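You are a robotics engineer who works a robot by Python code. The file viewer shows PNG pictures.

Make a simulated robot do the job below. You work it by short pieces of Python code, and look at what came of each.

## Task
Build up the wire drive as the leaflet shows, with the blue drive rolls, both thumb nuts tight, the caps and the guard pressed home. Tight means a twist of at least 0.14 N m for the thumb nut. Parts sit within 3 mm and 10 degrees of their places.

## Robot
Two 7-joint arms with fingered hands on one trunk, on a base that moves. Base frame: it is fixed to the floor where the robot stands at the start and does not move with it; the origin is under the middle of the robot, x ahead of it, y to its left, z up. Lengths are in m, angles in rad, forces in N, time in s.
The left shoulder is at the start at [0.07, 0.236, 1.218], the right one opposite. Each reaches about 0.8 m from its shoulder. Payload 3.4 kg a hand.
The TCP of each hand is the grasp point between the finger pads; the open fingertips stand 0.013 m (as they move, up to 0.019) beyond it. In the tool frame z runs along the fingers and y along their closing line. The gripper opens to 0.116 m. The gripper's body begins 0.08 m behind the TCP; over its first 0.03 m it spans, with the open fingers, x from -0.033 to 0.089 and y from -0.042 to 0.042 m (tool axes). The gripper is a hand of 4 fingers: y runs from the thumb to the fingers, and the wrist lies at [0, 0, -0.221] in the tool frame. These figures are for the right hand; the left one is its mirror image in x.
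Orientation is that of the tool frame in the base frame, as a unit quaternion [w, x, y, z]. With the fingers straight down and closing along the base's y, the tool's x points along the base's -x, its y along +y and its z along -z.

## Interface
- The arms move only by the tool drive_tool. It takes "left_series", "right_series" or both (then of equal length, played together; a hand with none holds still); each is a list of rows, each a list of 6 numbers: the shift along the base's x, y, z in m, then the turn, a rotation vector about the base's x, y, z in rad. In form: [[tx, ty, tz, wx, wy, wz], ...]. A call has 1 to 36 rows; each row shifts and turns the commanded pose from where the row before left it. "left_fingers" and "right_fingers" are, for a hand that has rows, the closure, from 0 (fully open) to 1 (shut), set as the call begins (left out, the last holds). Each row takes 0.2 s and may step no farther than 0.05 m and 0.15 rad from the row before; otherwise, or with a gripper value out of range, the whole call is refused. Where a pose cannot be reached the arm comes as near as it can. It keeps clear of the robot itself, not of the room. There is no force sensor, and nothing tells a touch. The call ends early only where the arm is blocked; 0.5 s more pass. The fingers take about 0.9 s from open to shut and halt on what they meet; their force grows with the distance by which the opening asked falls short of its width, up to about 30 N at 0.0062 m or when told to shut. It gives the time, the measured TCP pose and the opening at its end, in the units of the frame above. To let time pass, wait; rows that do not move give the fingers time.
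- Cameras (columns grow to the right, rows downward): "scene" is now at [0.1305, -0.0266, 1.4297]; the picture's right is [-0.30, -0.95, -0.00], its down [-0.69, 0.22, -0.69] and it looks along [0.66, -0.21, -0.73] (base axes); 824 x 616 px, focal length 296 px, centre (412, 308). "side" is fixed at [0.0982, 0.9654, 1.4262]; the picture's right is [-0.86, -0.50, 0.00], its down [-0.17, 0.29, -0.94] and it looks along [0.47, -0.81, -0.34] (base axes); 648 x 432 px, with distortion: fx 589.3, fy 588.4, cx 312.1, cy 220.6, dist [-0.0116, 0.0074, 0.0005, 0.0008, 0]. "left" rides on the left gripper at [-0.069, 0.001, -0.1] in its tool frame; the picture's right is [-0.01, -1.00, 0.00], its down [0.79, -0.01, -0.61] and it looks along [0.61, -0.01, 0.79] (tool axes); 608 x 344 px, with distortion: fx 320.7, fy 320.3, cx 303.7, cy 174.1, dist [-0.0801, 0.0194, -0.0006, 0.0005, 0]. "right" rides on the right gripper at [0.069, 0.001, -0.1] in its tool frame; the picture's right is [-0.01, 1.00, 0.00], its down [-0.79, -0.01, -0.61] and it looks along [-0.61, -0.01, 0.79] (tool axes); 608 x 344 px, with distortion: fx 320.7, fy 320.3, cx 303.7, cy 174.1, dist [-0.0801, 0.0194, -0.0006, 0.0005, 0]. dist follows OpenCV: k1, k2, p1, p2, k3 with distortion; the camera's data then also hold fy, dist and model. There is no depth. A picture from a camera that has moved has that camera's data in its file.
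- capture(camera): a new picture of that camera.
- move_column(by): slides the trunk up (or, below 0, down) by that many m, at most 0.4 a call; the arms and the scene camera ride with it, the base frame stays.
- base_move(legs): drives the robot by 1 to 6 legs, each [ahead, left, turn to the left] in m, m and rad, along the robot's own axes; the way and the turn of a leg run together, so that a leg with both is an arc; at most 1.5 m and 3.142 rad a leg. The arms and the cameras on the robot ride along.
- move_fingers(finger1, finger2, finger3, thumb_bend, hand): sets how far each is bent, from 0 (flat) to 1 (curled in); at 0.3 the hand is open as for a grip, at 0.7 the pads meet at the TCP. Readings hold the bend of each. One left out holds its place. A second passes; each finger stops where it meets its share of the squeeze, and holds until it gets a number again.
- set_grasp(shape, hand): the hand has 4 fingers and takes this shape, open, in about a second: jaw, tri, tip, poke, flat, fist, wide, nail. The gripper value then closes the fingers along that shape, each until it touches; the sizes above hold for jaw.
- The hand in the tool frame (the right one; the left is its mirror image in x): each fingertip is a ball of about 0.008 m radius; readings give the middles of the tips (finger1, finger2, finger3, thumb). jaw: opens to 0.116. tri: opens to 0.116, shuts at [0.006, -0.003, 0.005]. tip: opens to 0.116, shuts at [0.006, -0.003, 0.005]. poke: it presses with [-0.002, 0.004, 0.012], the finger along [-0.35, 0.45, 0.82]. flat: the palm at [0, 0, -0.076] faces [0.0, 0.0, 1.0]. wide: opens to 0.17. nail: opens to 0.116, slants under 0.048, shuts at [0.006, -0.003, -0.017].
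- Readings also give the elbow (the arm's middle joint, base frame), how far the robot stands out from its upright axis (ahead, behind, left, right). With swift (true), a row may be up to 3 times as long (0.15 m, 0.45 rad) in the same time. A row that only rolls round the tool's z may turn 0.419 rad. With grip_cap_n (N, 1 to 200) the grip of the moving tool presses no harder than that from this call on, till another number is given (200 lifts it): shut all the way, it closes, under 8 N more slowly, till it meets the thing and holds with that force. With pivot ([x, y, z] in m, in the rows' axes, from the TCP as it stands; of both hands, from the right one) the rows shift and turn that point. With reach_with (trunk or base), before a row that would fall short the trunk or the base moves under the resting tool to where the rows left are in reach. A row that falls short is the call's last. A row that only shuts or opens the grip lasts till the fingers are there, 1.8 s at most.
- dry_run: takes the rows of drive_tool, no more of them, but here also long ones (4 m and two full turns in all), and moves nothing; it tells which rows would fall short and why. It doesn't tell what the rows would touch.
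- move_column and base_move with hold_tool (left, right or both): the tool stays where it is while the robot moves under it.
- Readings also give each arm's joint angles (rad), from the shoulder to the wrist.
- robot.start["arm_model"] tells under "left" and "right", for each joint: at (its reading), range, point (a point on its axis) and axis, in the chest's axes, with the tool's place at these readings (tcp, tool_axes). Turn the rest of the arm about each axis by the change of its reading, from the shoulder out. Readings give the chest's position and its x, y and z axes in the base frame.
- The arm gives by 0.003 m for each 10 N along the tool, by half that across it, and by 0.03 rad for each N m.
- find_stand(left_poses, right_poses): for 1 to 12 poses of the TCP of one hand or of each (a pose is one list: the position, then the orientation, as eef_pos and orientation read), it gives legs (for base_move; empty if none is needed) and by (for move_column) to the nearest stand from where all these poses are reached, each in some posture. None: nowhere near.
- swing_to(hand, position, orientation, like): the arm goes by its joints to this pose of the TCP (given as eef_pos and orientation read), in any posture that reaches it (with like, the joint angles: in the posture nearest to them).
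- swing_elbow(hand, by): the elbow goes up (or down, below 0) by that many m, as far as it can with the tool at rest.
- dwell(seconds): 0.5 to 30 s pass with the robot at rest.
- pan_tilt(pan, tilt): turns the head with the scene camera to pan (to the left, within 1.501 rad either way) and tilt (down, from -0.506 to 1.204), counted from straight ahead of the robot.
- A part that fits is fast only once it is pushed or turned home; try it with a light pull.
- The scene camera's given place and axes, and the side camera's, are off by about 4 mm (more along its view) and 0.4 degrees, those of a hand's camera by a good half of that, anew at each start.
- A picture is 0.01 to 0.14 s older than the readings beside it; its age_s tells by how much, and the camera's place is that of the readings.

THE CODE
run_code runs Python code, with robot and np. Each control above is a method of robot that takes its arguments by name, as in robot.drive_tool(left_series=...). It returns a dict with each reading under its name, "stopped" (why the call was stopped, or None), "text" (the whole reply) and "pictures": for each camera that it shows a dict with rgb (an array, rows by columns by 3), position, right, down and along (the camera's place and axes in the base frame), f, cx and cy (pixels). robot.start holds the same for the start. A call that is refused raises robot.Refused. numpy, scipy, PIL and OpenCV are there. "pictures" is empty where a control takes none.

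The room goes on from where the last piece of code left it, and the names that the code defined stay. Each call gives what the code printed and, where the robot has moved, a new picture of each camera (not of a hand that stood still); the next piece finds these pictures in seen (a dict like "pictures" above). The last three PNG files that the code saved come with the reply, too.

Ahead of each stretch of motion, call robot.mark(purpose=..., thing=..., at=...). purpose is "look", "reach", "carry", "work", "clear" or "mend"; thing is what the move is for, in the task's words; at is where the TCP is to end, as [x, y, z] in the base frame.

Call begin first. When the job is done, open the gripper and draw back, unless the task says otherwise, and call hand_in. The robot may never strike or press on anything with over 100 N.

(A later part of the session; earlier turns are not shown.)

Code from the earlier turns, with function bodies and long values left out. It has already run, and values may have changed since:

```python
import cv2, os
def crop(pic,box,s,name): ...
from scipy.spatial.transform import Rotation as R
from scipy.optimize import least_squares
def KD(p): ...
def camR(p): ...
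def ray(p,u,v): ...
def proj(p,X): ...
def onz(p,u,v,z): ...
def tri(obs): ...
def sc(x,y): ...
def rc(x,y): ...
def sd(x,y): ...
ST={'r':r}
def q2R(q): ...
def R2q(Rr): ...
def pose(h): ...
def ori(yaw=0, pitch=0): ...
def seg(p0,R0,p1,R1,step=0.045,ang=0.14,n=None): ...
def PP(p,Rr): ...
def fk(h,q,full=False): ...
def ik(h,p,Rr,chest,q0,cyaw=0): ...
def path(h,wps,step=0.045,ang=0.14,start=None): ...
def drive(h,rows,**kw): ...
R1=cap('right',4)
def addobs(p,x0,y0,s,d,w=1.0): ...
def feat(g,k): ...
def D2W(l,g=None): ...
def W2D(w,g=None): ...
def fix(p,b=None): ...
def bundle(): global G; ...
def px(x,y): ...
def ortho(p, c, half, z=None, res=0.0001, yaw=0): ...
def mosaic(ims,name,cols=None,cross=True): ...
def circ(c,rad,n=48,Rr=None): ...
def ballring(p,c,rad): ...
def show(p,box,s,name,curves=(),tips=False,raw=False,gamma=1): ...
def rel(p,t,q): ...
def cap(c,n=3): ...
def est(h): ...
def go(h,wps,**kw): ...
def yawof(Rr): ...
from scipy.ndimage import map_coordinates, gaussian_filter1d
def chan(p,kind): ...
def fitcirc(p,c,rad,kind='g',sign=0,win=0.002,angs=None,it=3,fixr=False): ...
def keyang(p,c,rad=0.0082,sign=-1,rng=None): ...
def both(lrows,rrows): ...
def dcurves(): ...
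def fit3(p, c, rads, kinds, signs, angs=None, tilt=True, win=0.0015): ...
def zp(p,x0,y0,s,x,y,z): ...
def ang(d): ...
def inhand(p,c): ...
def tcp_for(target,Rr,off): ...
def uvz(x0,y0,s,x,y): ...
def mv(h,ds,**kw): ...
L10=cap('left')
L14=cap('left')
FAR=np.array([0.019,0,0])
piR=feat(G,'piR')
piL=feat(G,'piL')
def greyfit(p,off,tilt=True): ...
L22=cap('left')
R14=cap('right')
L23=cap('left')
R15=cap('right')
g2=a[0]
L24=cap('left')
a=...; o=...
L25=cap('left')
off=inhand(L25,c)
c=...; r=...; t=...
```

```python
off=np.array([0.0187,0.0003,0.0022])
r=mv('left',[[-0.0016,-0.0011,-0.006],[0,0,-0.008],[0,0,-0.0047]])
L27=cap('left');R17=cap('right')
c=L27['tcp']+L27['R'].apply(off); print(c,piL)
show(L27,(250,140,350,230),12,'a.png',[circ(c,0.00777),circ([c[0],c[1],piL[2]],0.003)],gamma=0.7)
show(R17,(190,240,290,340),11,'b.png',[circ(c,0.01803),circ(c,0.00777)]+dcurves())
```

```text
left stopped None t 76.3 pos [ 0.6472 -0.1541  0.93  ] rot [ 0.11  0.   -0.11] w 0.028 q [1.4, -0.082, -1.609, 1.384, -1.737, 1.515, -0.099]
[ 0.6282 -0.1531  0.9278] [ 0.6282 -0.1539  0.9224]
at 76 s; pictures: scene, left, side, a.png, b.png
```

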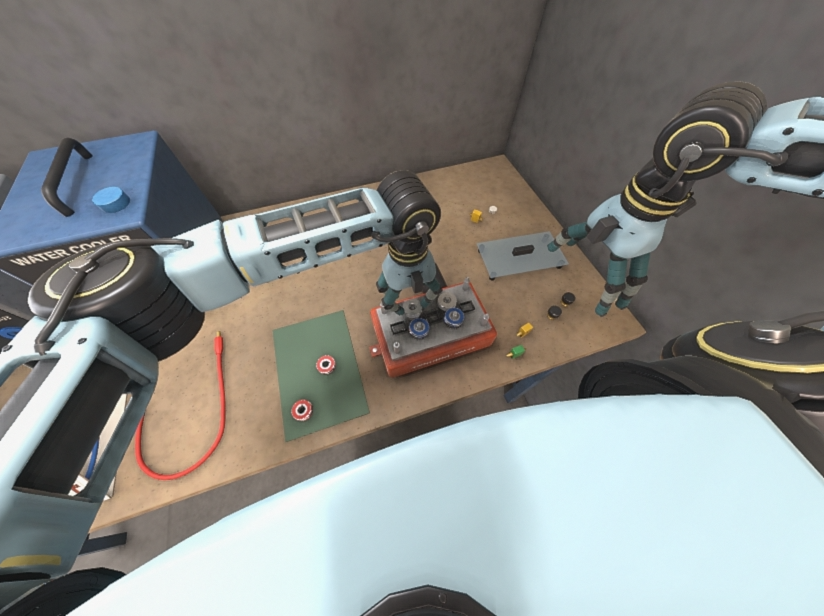

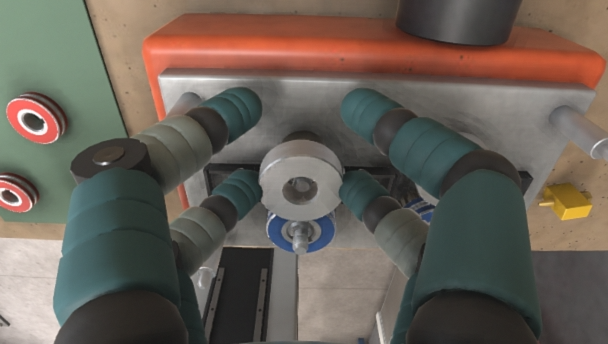

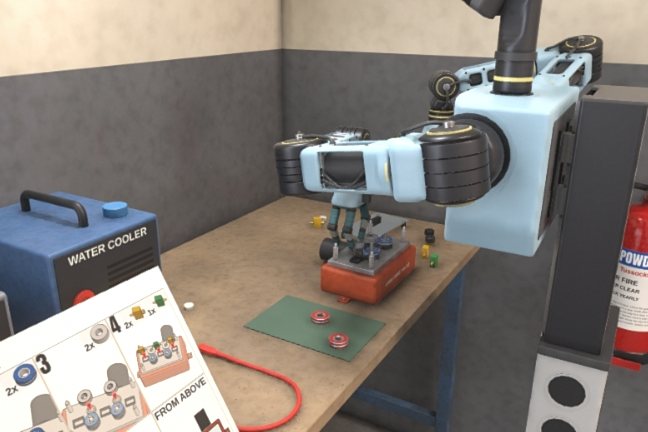

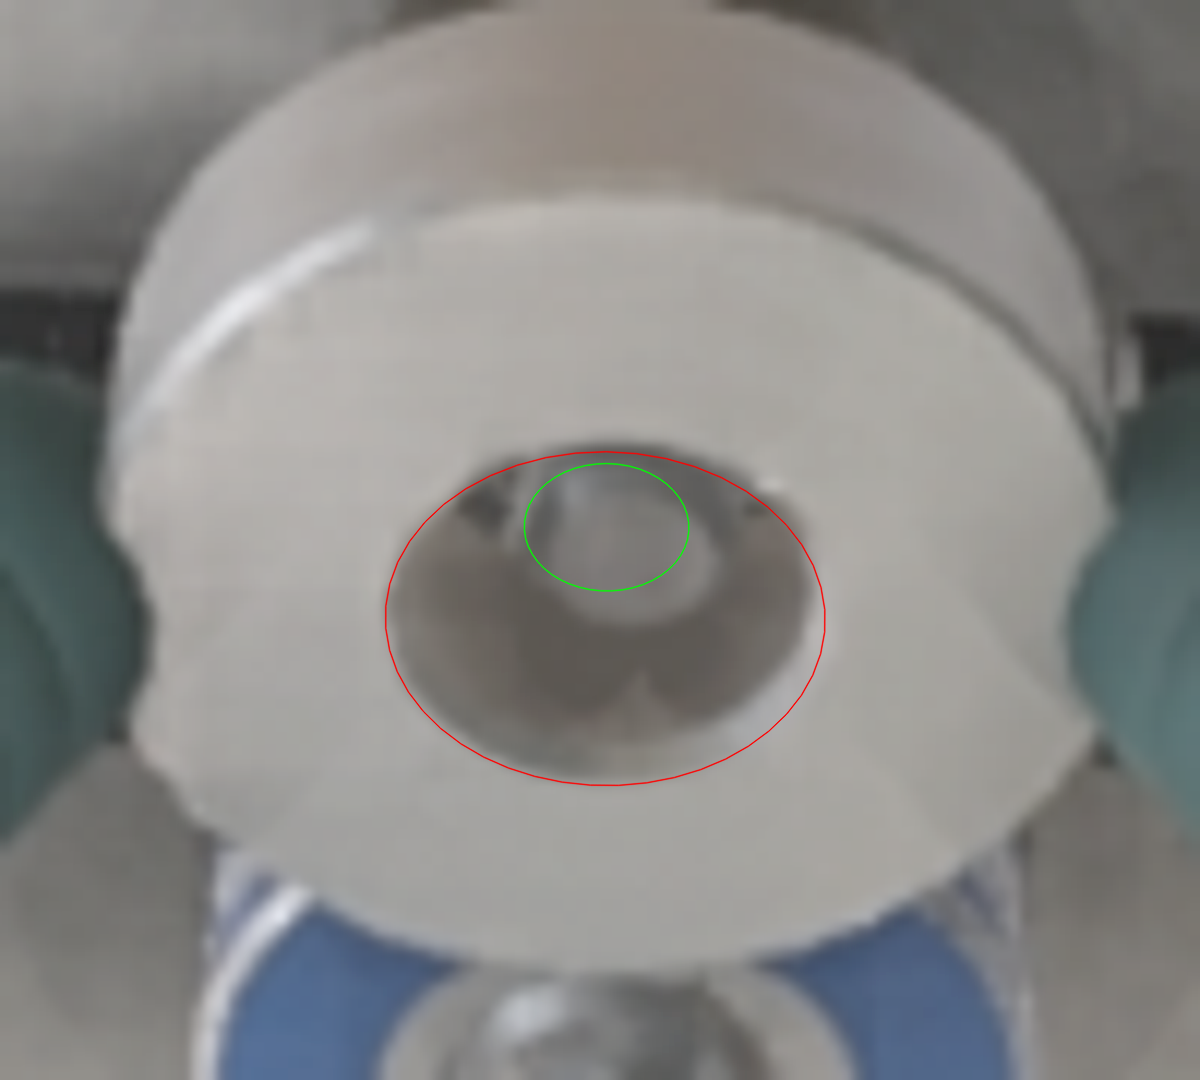

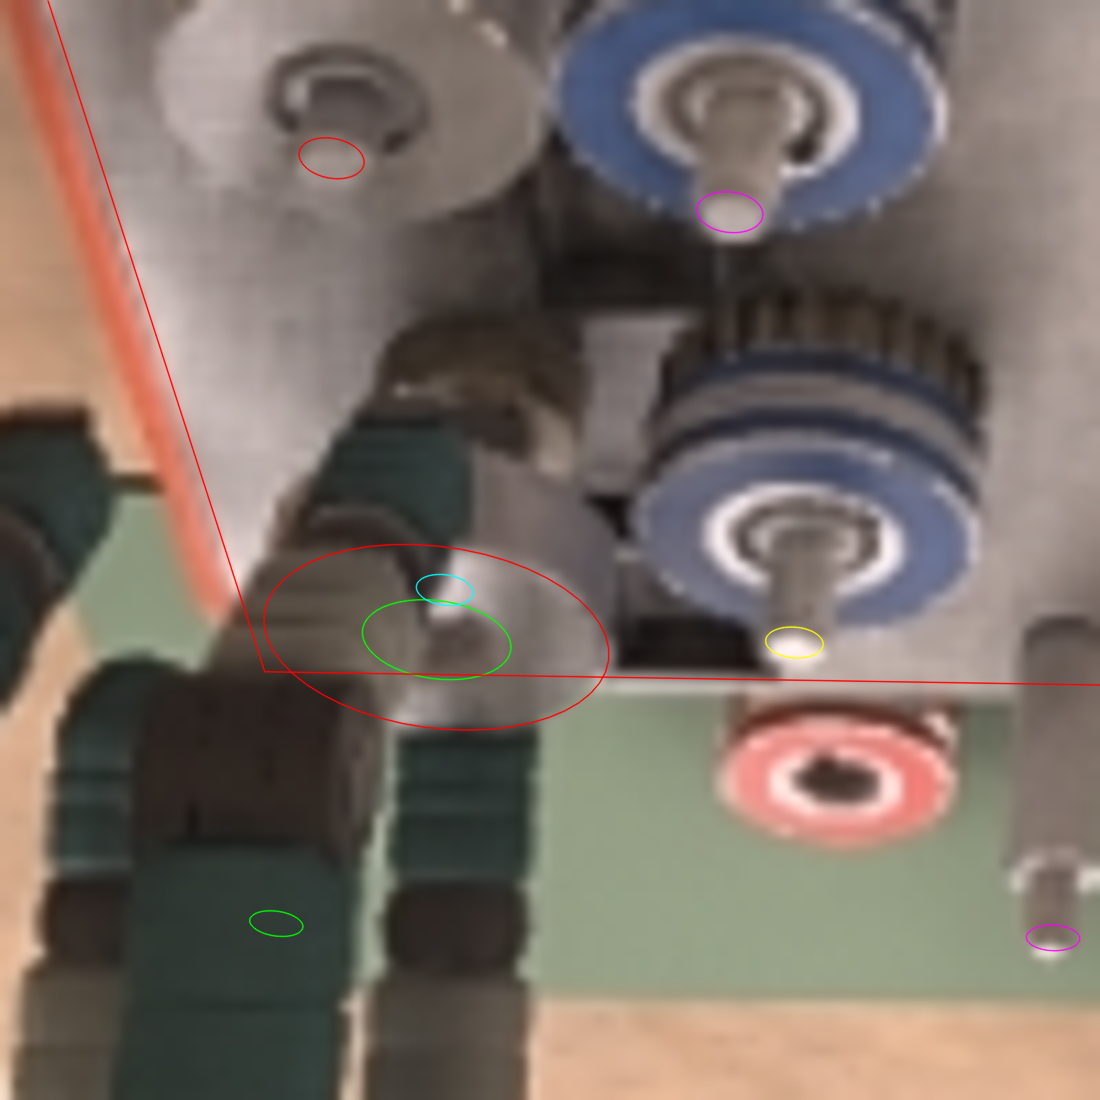

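```python
r=mv('left',[[-0.0007,-0.0009,0],[0,0,-0.002],[0,0,-0.002],[0,0,-0.0025],[0,0,-0.0025],[0,0,-0.0025],[0,0,-0.002]])
L28=cap('left');R18=cap('right')
c=L28['tcp']+L28['R'].apply(off); print(c)
show(L28,(250,140,350,230),12,'a.png',[circ(c,0.00777),circ([c[0],c[1],piL[2]],0.003)],gamma=0.7)
# socket measurements for the guides
show(R15,(215,190,265,240),20,'b.png')
```

```text
left stopped None t 78.4 pos [ 0.6468 -0.1546  0.9182] rot [ 0.11  0.   -0.11] w 0.0281 q [1.381, -0.087, -1.628, 1.374, -1.751, 1.494, -0.101]
[ 0.6278 -0.1545  0.9162]
at 78 s; pictures: scene, left, side, a.png, b.png
```

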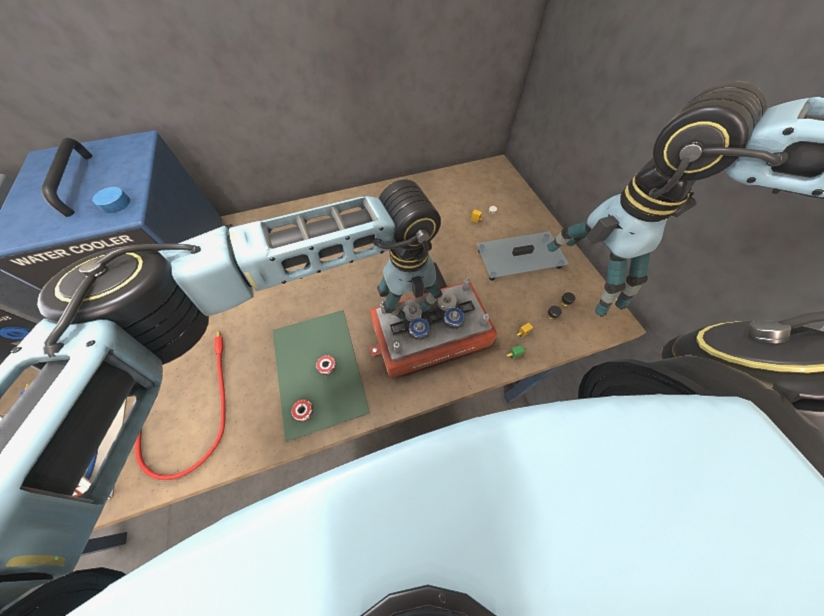

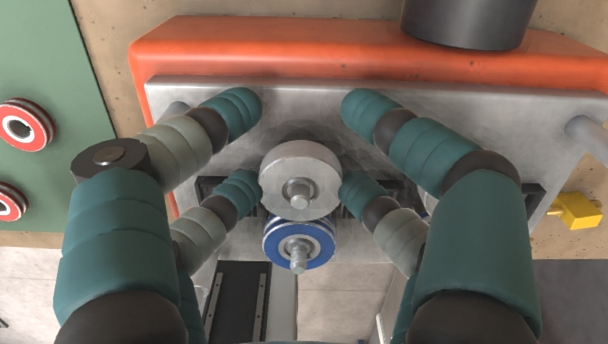

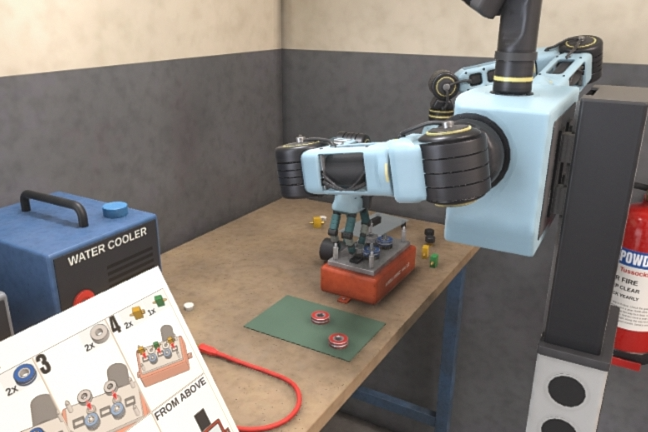

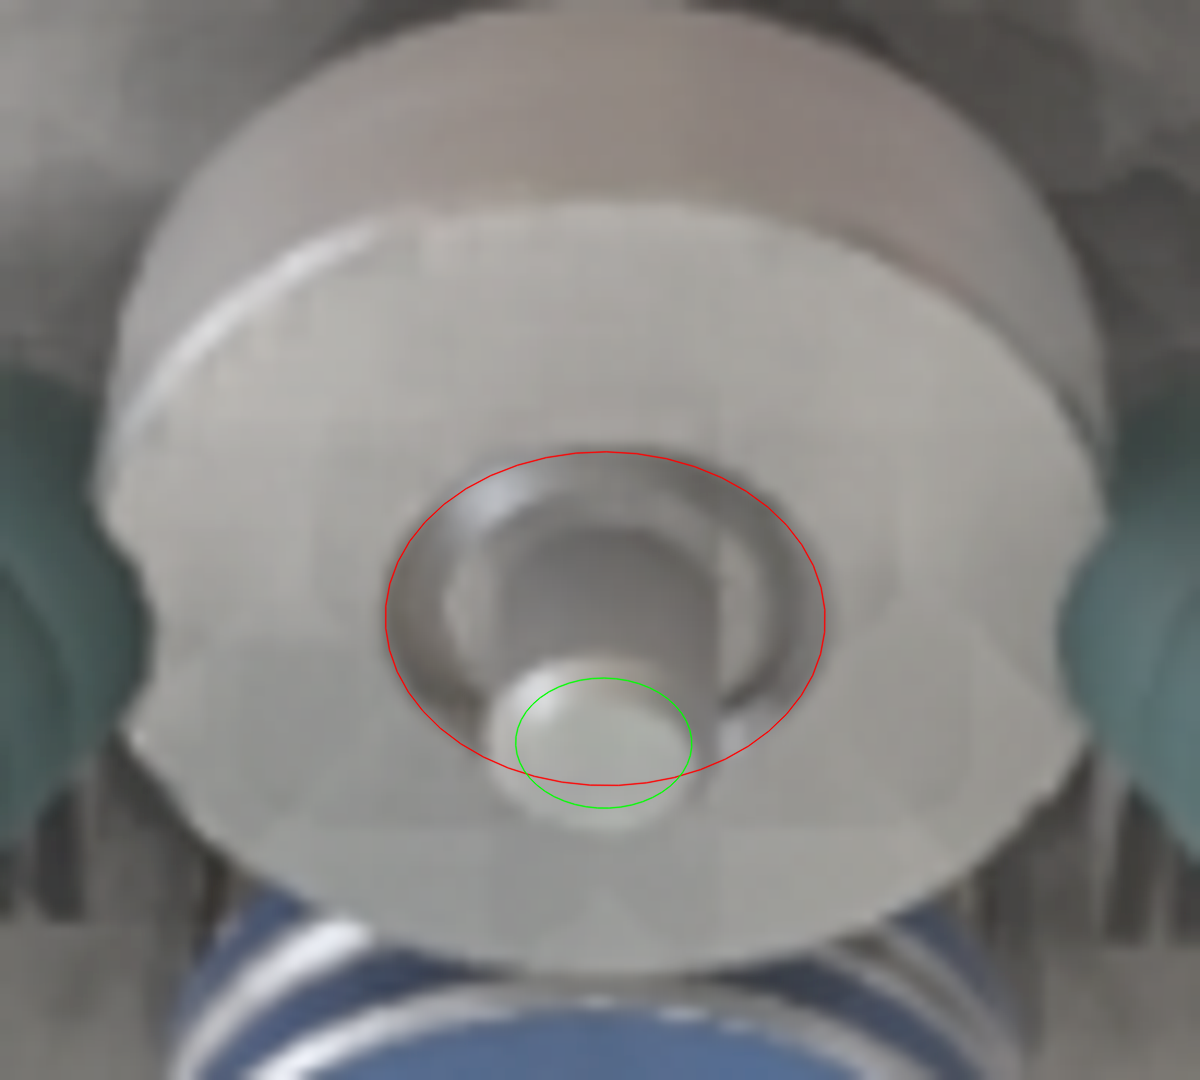

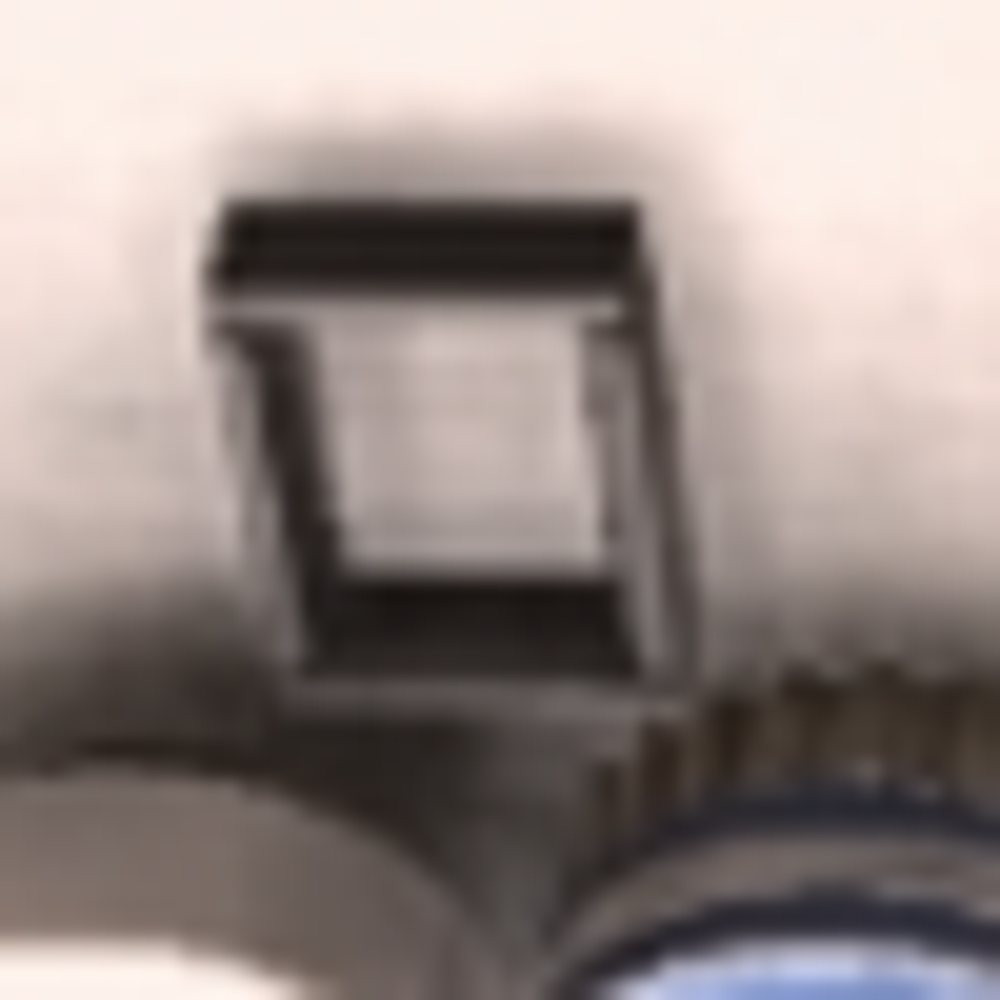

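```python
show(R15,(280,40,370,145),11,'a.png')
show(L28,(535,175,608,245),14,'b.png')
show(R1,(250,120,335,190),14,'c.png')
```

```text
at 78 s; pictures: a.png, b.png, c.png
```

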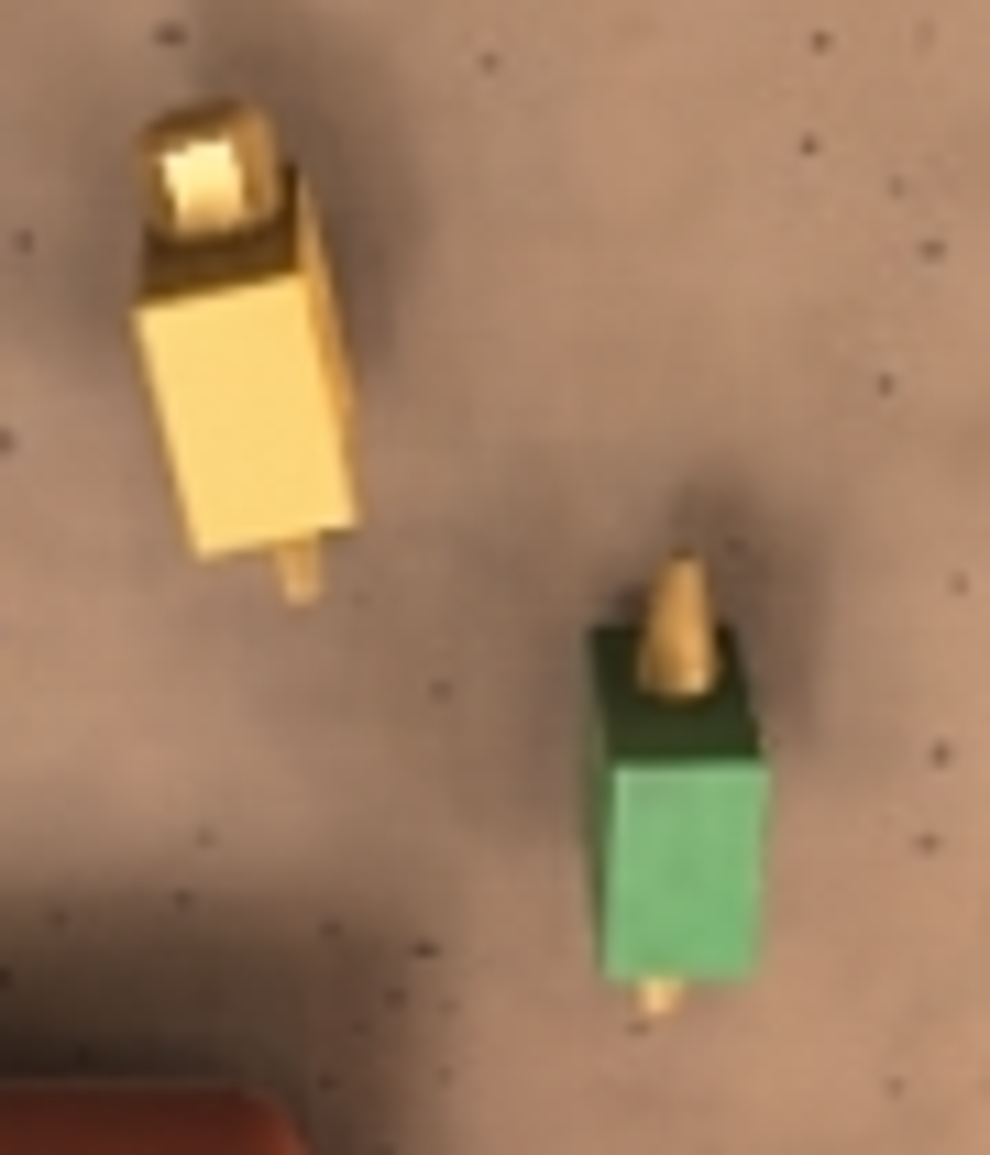

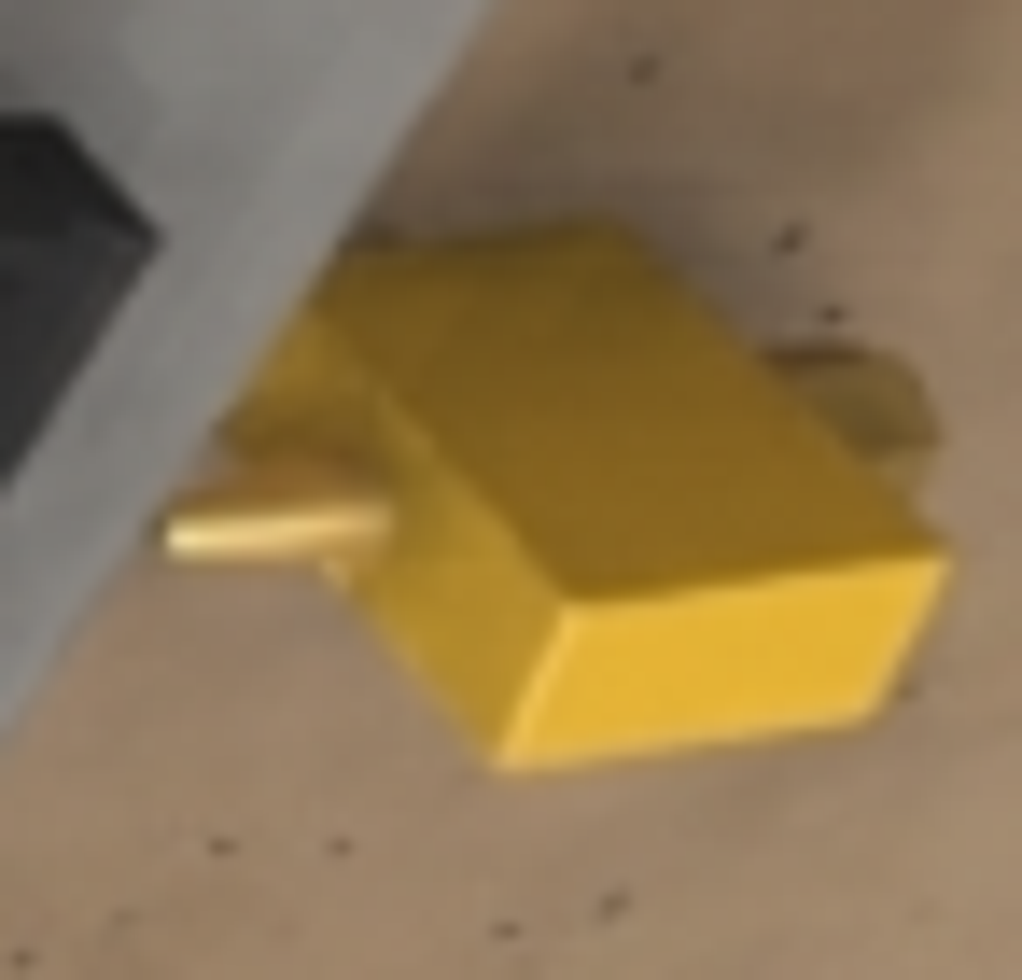

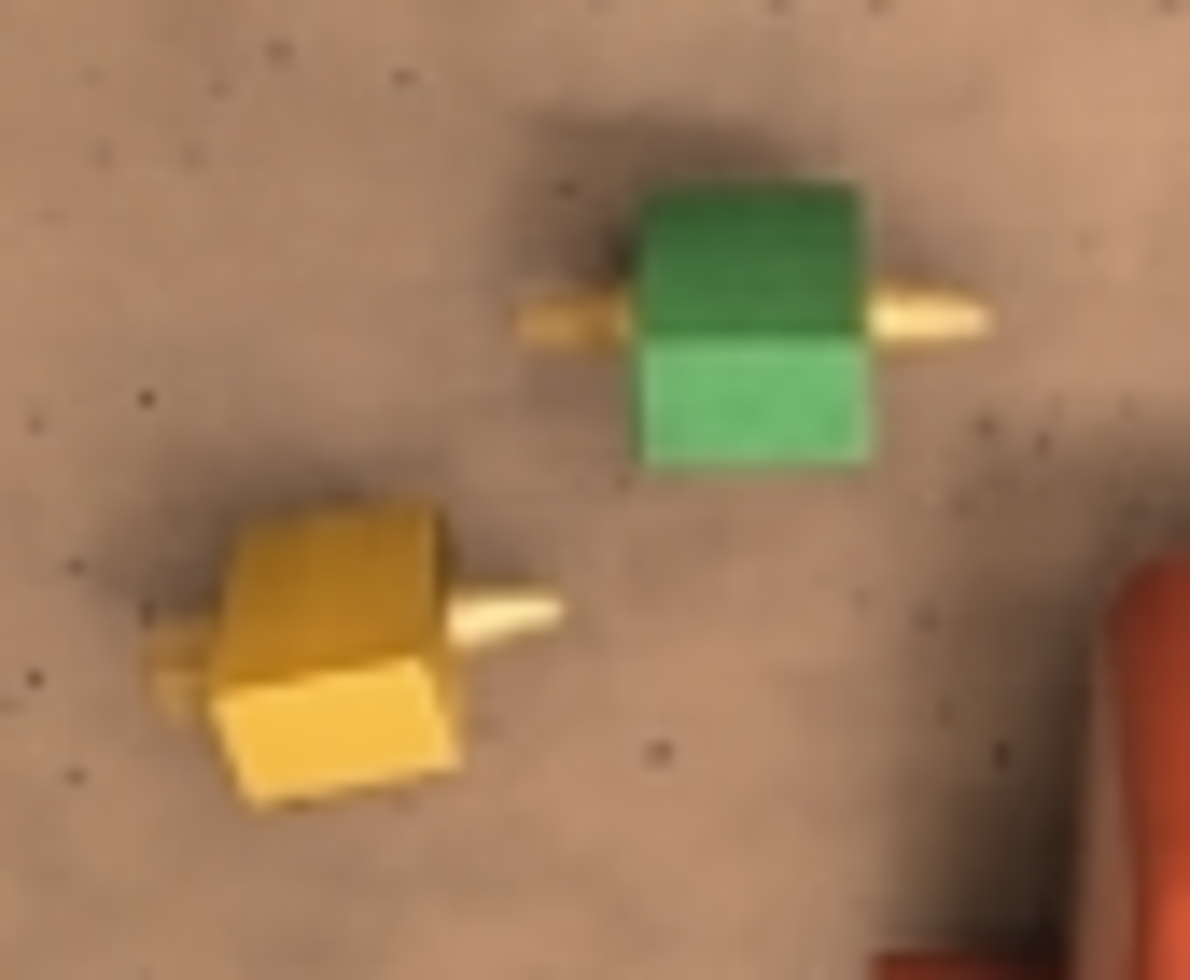

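```python
def boxpt(k,d): return np.array([k[0]*d[0]/2,k[1]*d[1]/2,k[2]*d[2]])
def fitbox(obs,x0,dims=None,z=None,tilt=False):
    # obs: (pic,x0,y0,s,{(sx,sy,top):(x,y)}); origin = middle of the bottom
    def un(x):
        c=np.r_[x[:2],x[2] if z is None else z]; d=dims if dims is not None else x[4:7]
        return c,R.from_euler('zyx',[x[3],x[7]*tilt,x[8]*tilt]),d
    def f(x):
        c,Rr,d=un(x); res=[]
        for p,a,b,s,dd in obs:
            for k,(u,v) in dd.items(): res+=list(proj(fix(p),c+Rr.apply(boxpt(k,d)))[0]-uvz(a,b,s,u,v))
        return np.array(res)
    s=least_squares(f,np.r_[x0,0.014,0.022,0.027,0,0],x_scale=0.001)
    c,Rr,d=un(s.x); return c,np.degrees(s.x[[3,7,8]]),np.array(d),float(np.sqrt((s.fun**2).mean()))
Y1o=[(R15,280,40,11,{(1,-1,1):(135,312),(-1,-1,1):(300,277),(-1,1,1):(359,524),(1,1,1):(201,559),(-1,-1,0):(298,165)}),
     (L28,535,175,14,{(1,1,1):(565,603),(1,-1,1):(950,549),(-1,-1,1):(872,718),(-1,1,1):(490,773),(1,-1,0):(607,222)}),
     (R1,250,120,14,{(-1,-1,1):(210,690),(-1,1,1):(418,656),(1,1,1):(463,768),(1,-1,1):(254,810),(-1,1,0):(438,507),(-1,-1,0):(240,530)})]
Gro=[(R15,280,40,11,{(1,-1,1):(617,766),(-1,-1,1):(768,764),(-1,1,1):(754,980),(1,1,1):(605,979),(1,-1,0):(588,628),(-1,-1,0):(732,627)}),
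     (R1,250,120,14,{(-1,-1,1):(640,340),(-1,1,1):(871,337),(1,1,1):(868,466),(1,-1,1):(643,467),(-1,-1,0):(645,188),(-1,1,0):(860,183)})]
Y1=fitbox(Y1o,[0.538,-0.379,0.822,0.2]);GR=fitbox(Gro,[0.5,-0.338,0.822,0]);print(Y1);print(GR)
def sockc(yc,w=0.0095,l=0.0135,h=0.006):
    return np.array([D2W([0.0002+a*w,yc+b*l,h]) for a,b in((1,1),(1,-1),(-1,-1),(-1,1),(1,1))])
ims=[ortho(p,D2W([0,yc,0]),0.02,z=G['z']+dz,res=0.00008,yaw=G['yaw']) for dz in (0.0,0.006) for p,yc in ((L14,0.072),(L10,0.0),(R15,-0.072))]
for im in ims:
    for k in range(0,500,25):
        cv2.line(im,(k,0),(k,8 if k%125 else 20),(255,0,0),1);cv2.line(im,(0,k),(8 if k%125 else 20,k),(255,0,0),1)
mosaic(ims,'a.png',3)
```

```text
(array([ 0.5417, -0.3816,  0.8229]), array([12.4072,  0.    ,  0.    ]), array([0.0137, 0.0214, 0.0287]), 0.36586779145067094)
(array([ 0.5038, -0.3394,  0.8213]), array([0.6244, 0.    , 0.    ]), array([0.0135, 0.0211, 0.0288]), 0.19246816631057223)
at 78 s; pictures: a.png
```

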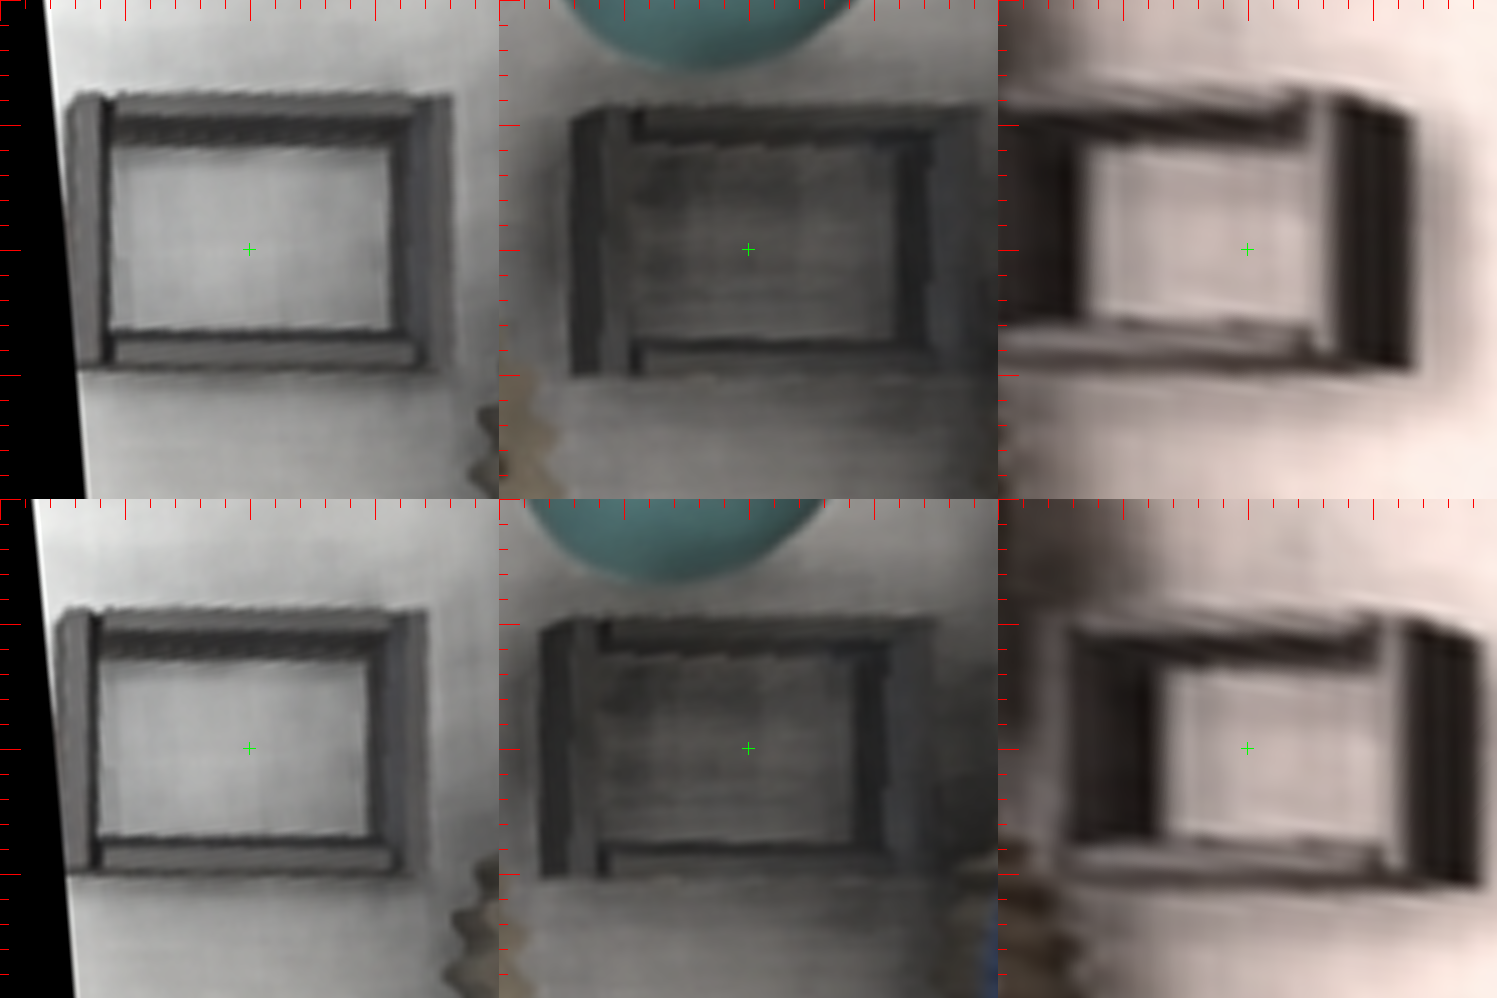

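```python
robot.mark(purpose="clear", thing="grey pressure roll", at=[0.646,-0.154,0.955])
r=mv('left',[[0,0,0.0],[0,0,0.0003],[0,0,0.0],[0,0,0.002],[0,0,0.012],[0,0,0.025]],left_fingers=0.62)
RFAR=np.array([-0.019,0,0]);RNEAR=np.array([0.019,0,0])
GD=np.array([0.0136,0.0213,0.0288])
Rg=ori(90+Y1[1][0]); t=tcp_for([Y1[0][0],Y1[0][1],0.895],Rg,RFAR)
lrows=path('left',[([0.66,-0.09,0.985],ori(20,-5)),([0.69,0.04,1.0],ori(68,-15))])
rrows=path('right',[(t,Rg,0.02)])
lrows,rrows=both(lrows,rrows)
d=robot.dry_run(left_series=lrows,right_series=rrows)['text'];print(d)
if d.startswith('every'):
    robot.mark(purpose="reach", thing="yellow wire guide", at=[float(t[0]),float(t[1]),0.851])
    r=robot.drive_tool(left_series=lrows,right_series=rrows,right_fingers=0.72); ST['r']=r
    print(r['stopped'],r['right_eef_pos'],r['right_joint angles'],r['right_elbow'],r['right_fingertips'],r['stands out'])
    R19=cap('right');L29=cap('left')
    def boxcurves(c,Rr,d=GD):
        P_=lambda k:c+Rr.apply(boxpt(k,d))
        q=[(1,1),(1,-1),(-1,-1),(-1,1),(1,1)]
        return [np.array([P_((*k,1)) for k in q]),np.array([P_((*k,0)) for k in q])]
    show(R19,(200,60,410,240),6,'a.png',boxcurves(np.r_[Y1[0][:2],0.8222],R.from_euler('z',Y1[1][0],degrees=True)),tips=True)
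    show(L29,(200,140,420,320),6,'b.png',dcurves())
```

```text
left stopped None t 80.6 pos [ 0.6454 -0.1544  0.9557] rot [ 0.    0.   -0.11] w 0.0433 q [1.442, -0.08, -1.571, 1.408, -1.702, 1.559, -0.086]
every row is in reach
left fingertips at the last pose, as now bent (base frame): [[0.669, 0.067, 0.991], [0.656, 0.033, 1.002], [0.711, 0.011, 1.001], [0.725, 0.044, 0.991]]
right fingertips at the last pose, as now bent (base frame): [[0.486, -0.432, 0.891], [0.478, -0.395, 0.891], [0.606, -0.366, 0.891], [0.615, -0.403, 0.891]]
None [0.5459, -0.3987, 0.8954] [0.51, 1.782, -0.991, 2.363, -1.789, 1.117, 0.476] [0.323, -0.5494, 1.2598] [[0.0192, 0.0238, 0.0045], [-0.0195, 0.0242, 0.005], [-0.0186, -0.0251, 0.0052], [0.0194, -0.0251, 0.0041]] [0.513, 0.263, 0.454, 0.578]
at 83 s; pictures: scene, right, left, side, a.png, b.png
```

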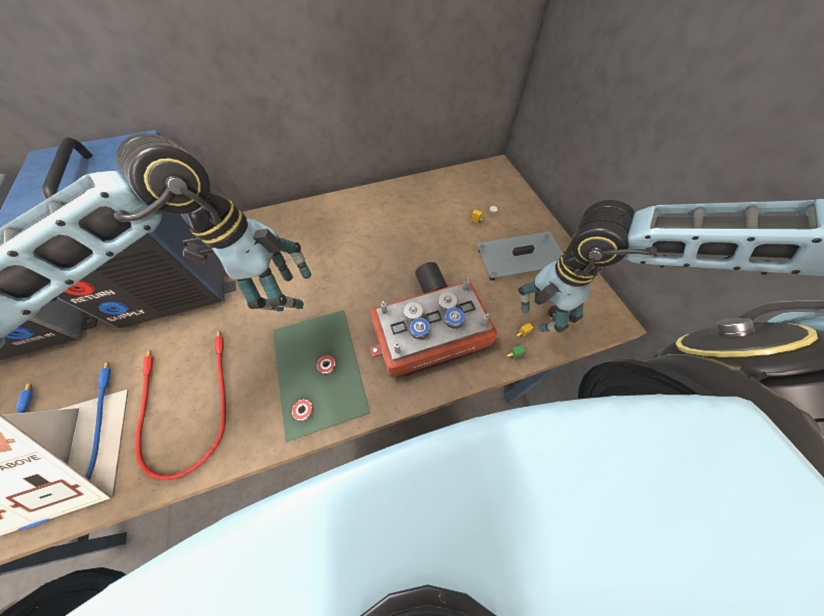

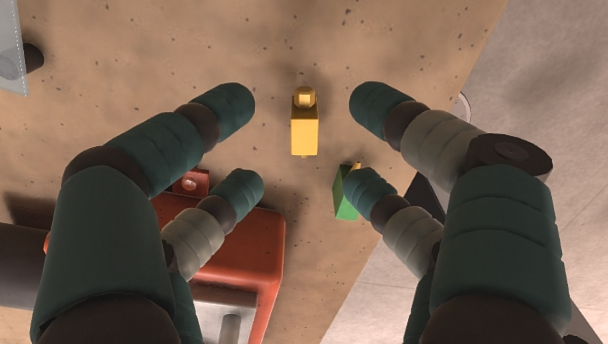

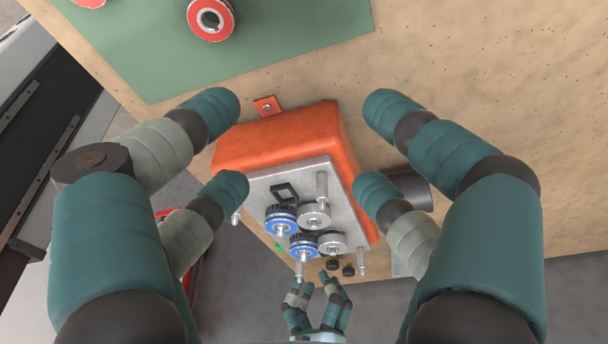

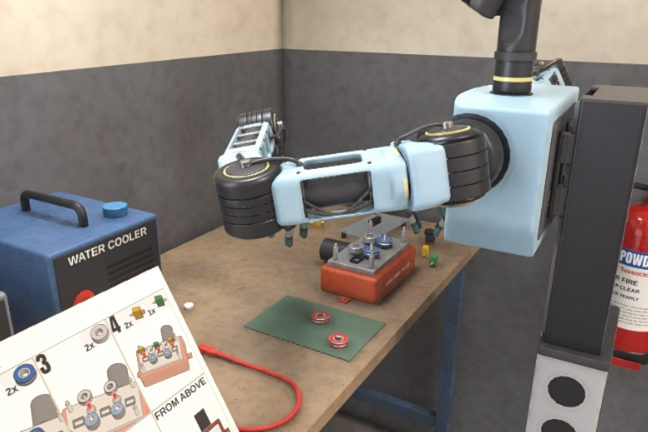

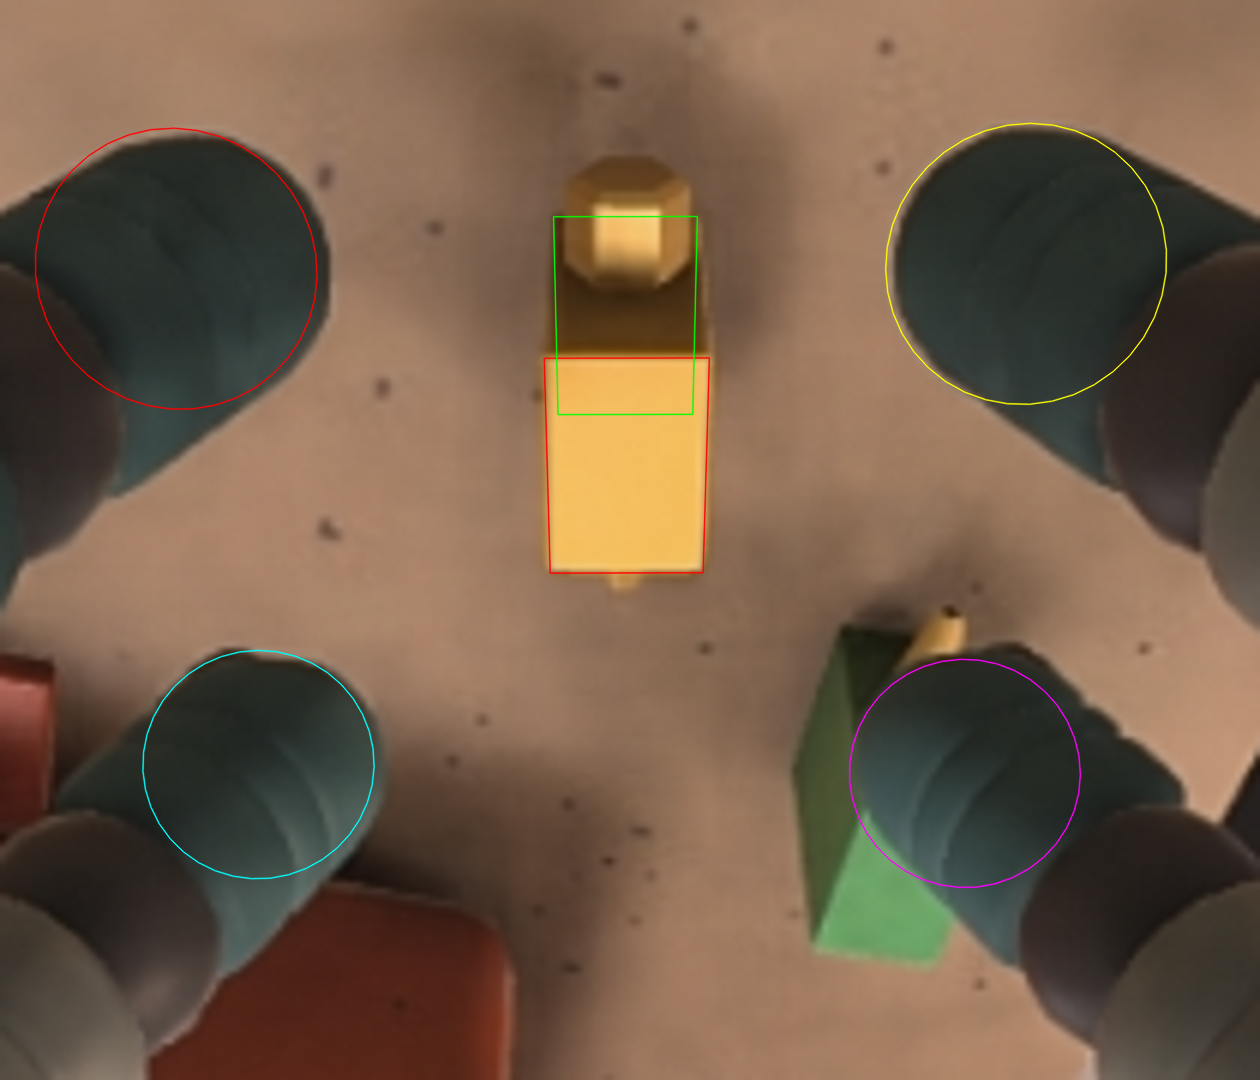

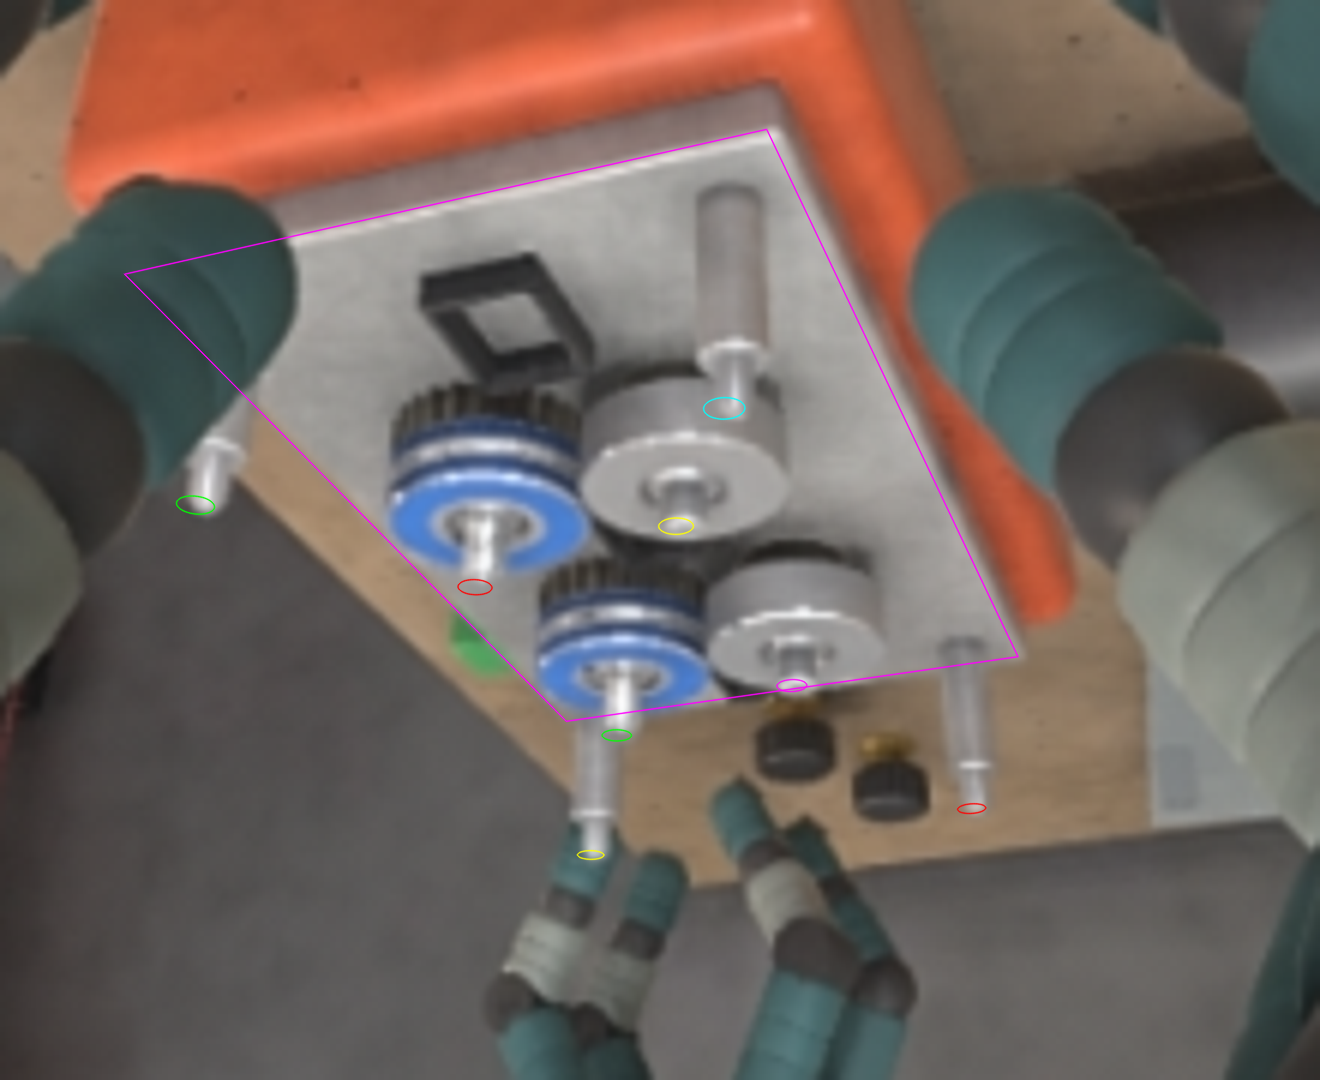

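```python
def edgefit(p,c,yaw,dims=GD,kind='g',z=None,edges=((0,1),(1,2),(2,3),(3,0)),win=0.0012):
    # fit x,y,yaw of the top face to the picture's edges
    f=fix(p); I=chan(p,kind); c=np.array(c,float)
    for it in range(3):
        Rr=R.from_euler('z',yaw,degrees=True); q=[(1,1),(1,-1),(-1,-1),(-1,1)]; E=[]
        for a,b in edges:
            A=boxpt((*q[a],1),dims);B=boxpt((*q[b],1),dims); n=(A+B)/2; n[2]=0; h=np.linalg.norm(n); n/=h
            for s in np.linspace(0.12,0.88,14):
                tt=np.linspace(-win,win,41); X=c+Rr.apply(A+(B-A)*s+np.outer(tt,n)); uv=proj(f,X)
                g=np.abs(gaussian_filter1d(map_coordinates(I,[uv[:,1],uv[:,0]],order=3,mode='nearest'),2,order=1)); i=np.argmax(g)
                if 0<i<40: E.append((X[i],n,h))
        fun=lambda x:np.array([(R.from_euler('z',x[2]).inv().apply(X-np.r_[x[:2],0])@n-h-x[3])*1000 for X,n,h in E])
        s=least_squares(fun,np.r_[c[:2],np.radians(yaw),0],loss='cauchy',f_scale=0.15,x_scale=0.001)
        c[:2]=s.x[:2]; yaw=np.degrees(s.x[2])
    return c,yaw,s.x[3]*1000,float(np.median(np.abs(s.fun))),len(E)
y1=edgefit(R19,np.r_[Y1[0][:2],0.8222],Y1[1][0]); print(y1)
Rg=ori(90+y1[1]); t=tcp_for([y1[0][0],y1[0][1],0.8505],Rg,RFAR+[0,-0.0005,0])
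r=go('right',[([t[0],t[1],0.868],Rg,0.03),(t,Rg,0.01)],grip_cap_n=10)
R20=cap('right'); y=edgefit(R20,y1[0],y1[1],win=0.002); o=inhand(R20,y[0]+[0,0,GD[2]]); print(y,o,yawof(R20['R']))
show(R20,(200,70,410,250),6,'a.png',boxcurves(y[0],R.from_euler('z',y[1],degrees=True)),tips=True)
```

```text
(array([ 0.5417, -0.3818,  0.8222]), np.float64(12.07018391887962), np.float64(-0.020505961971289118), 0.028730577307453826, 56)
right stopped None t 84.4 pos [ 0.5462 -0.4007  0.8515] rot [ -0.26  -0.13 102.34] w 0.0322 q [0.442, 1.696, -1.054, 2.292, -1.92, 1.038, 0.517]
(array([ 0.5426, -0.3839,  0.8222]), np.float64(11.978265501388222), np.float64(-0.12293608193518073), 0.024614625497257944, 56) [-0.0171  0.0003 -0.0003] 102.3013605180985
at 84 s; pictures: scene, right, side, a.png
```

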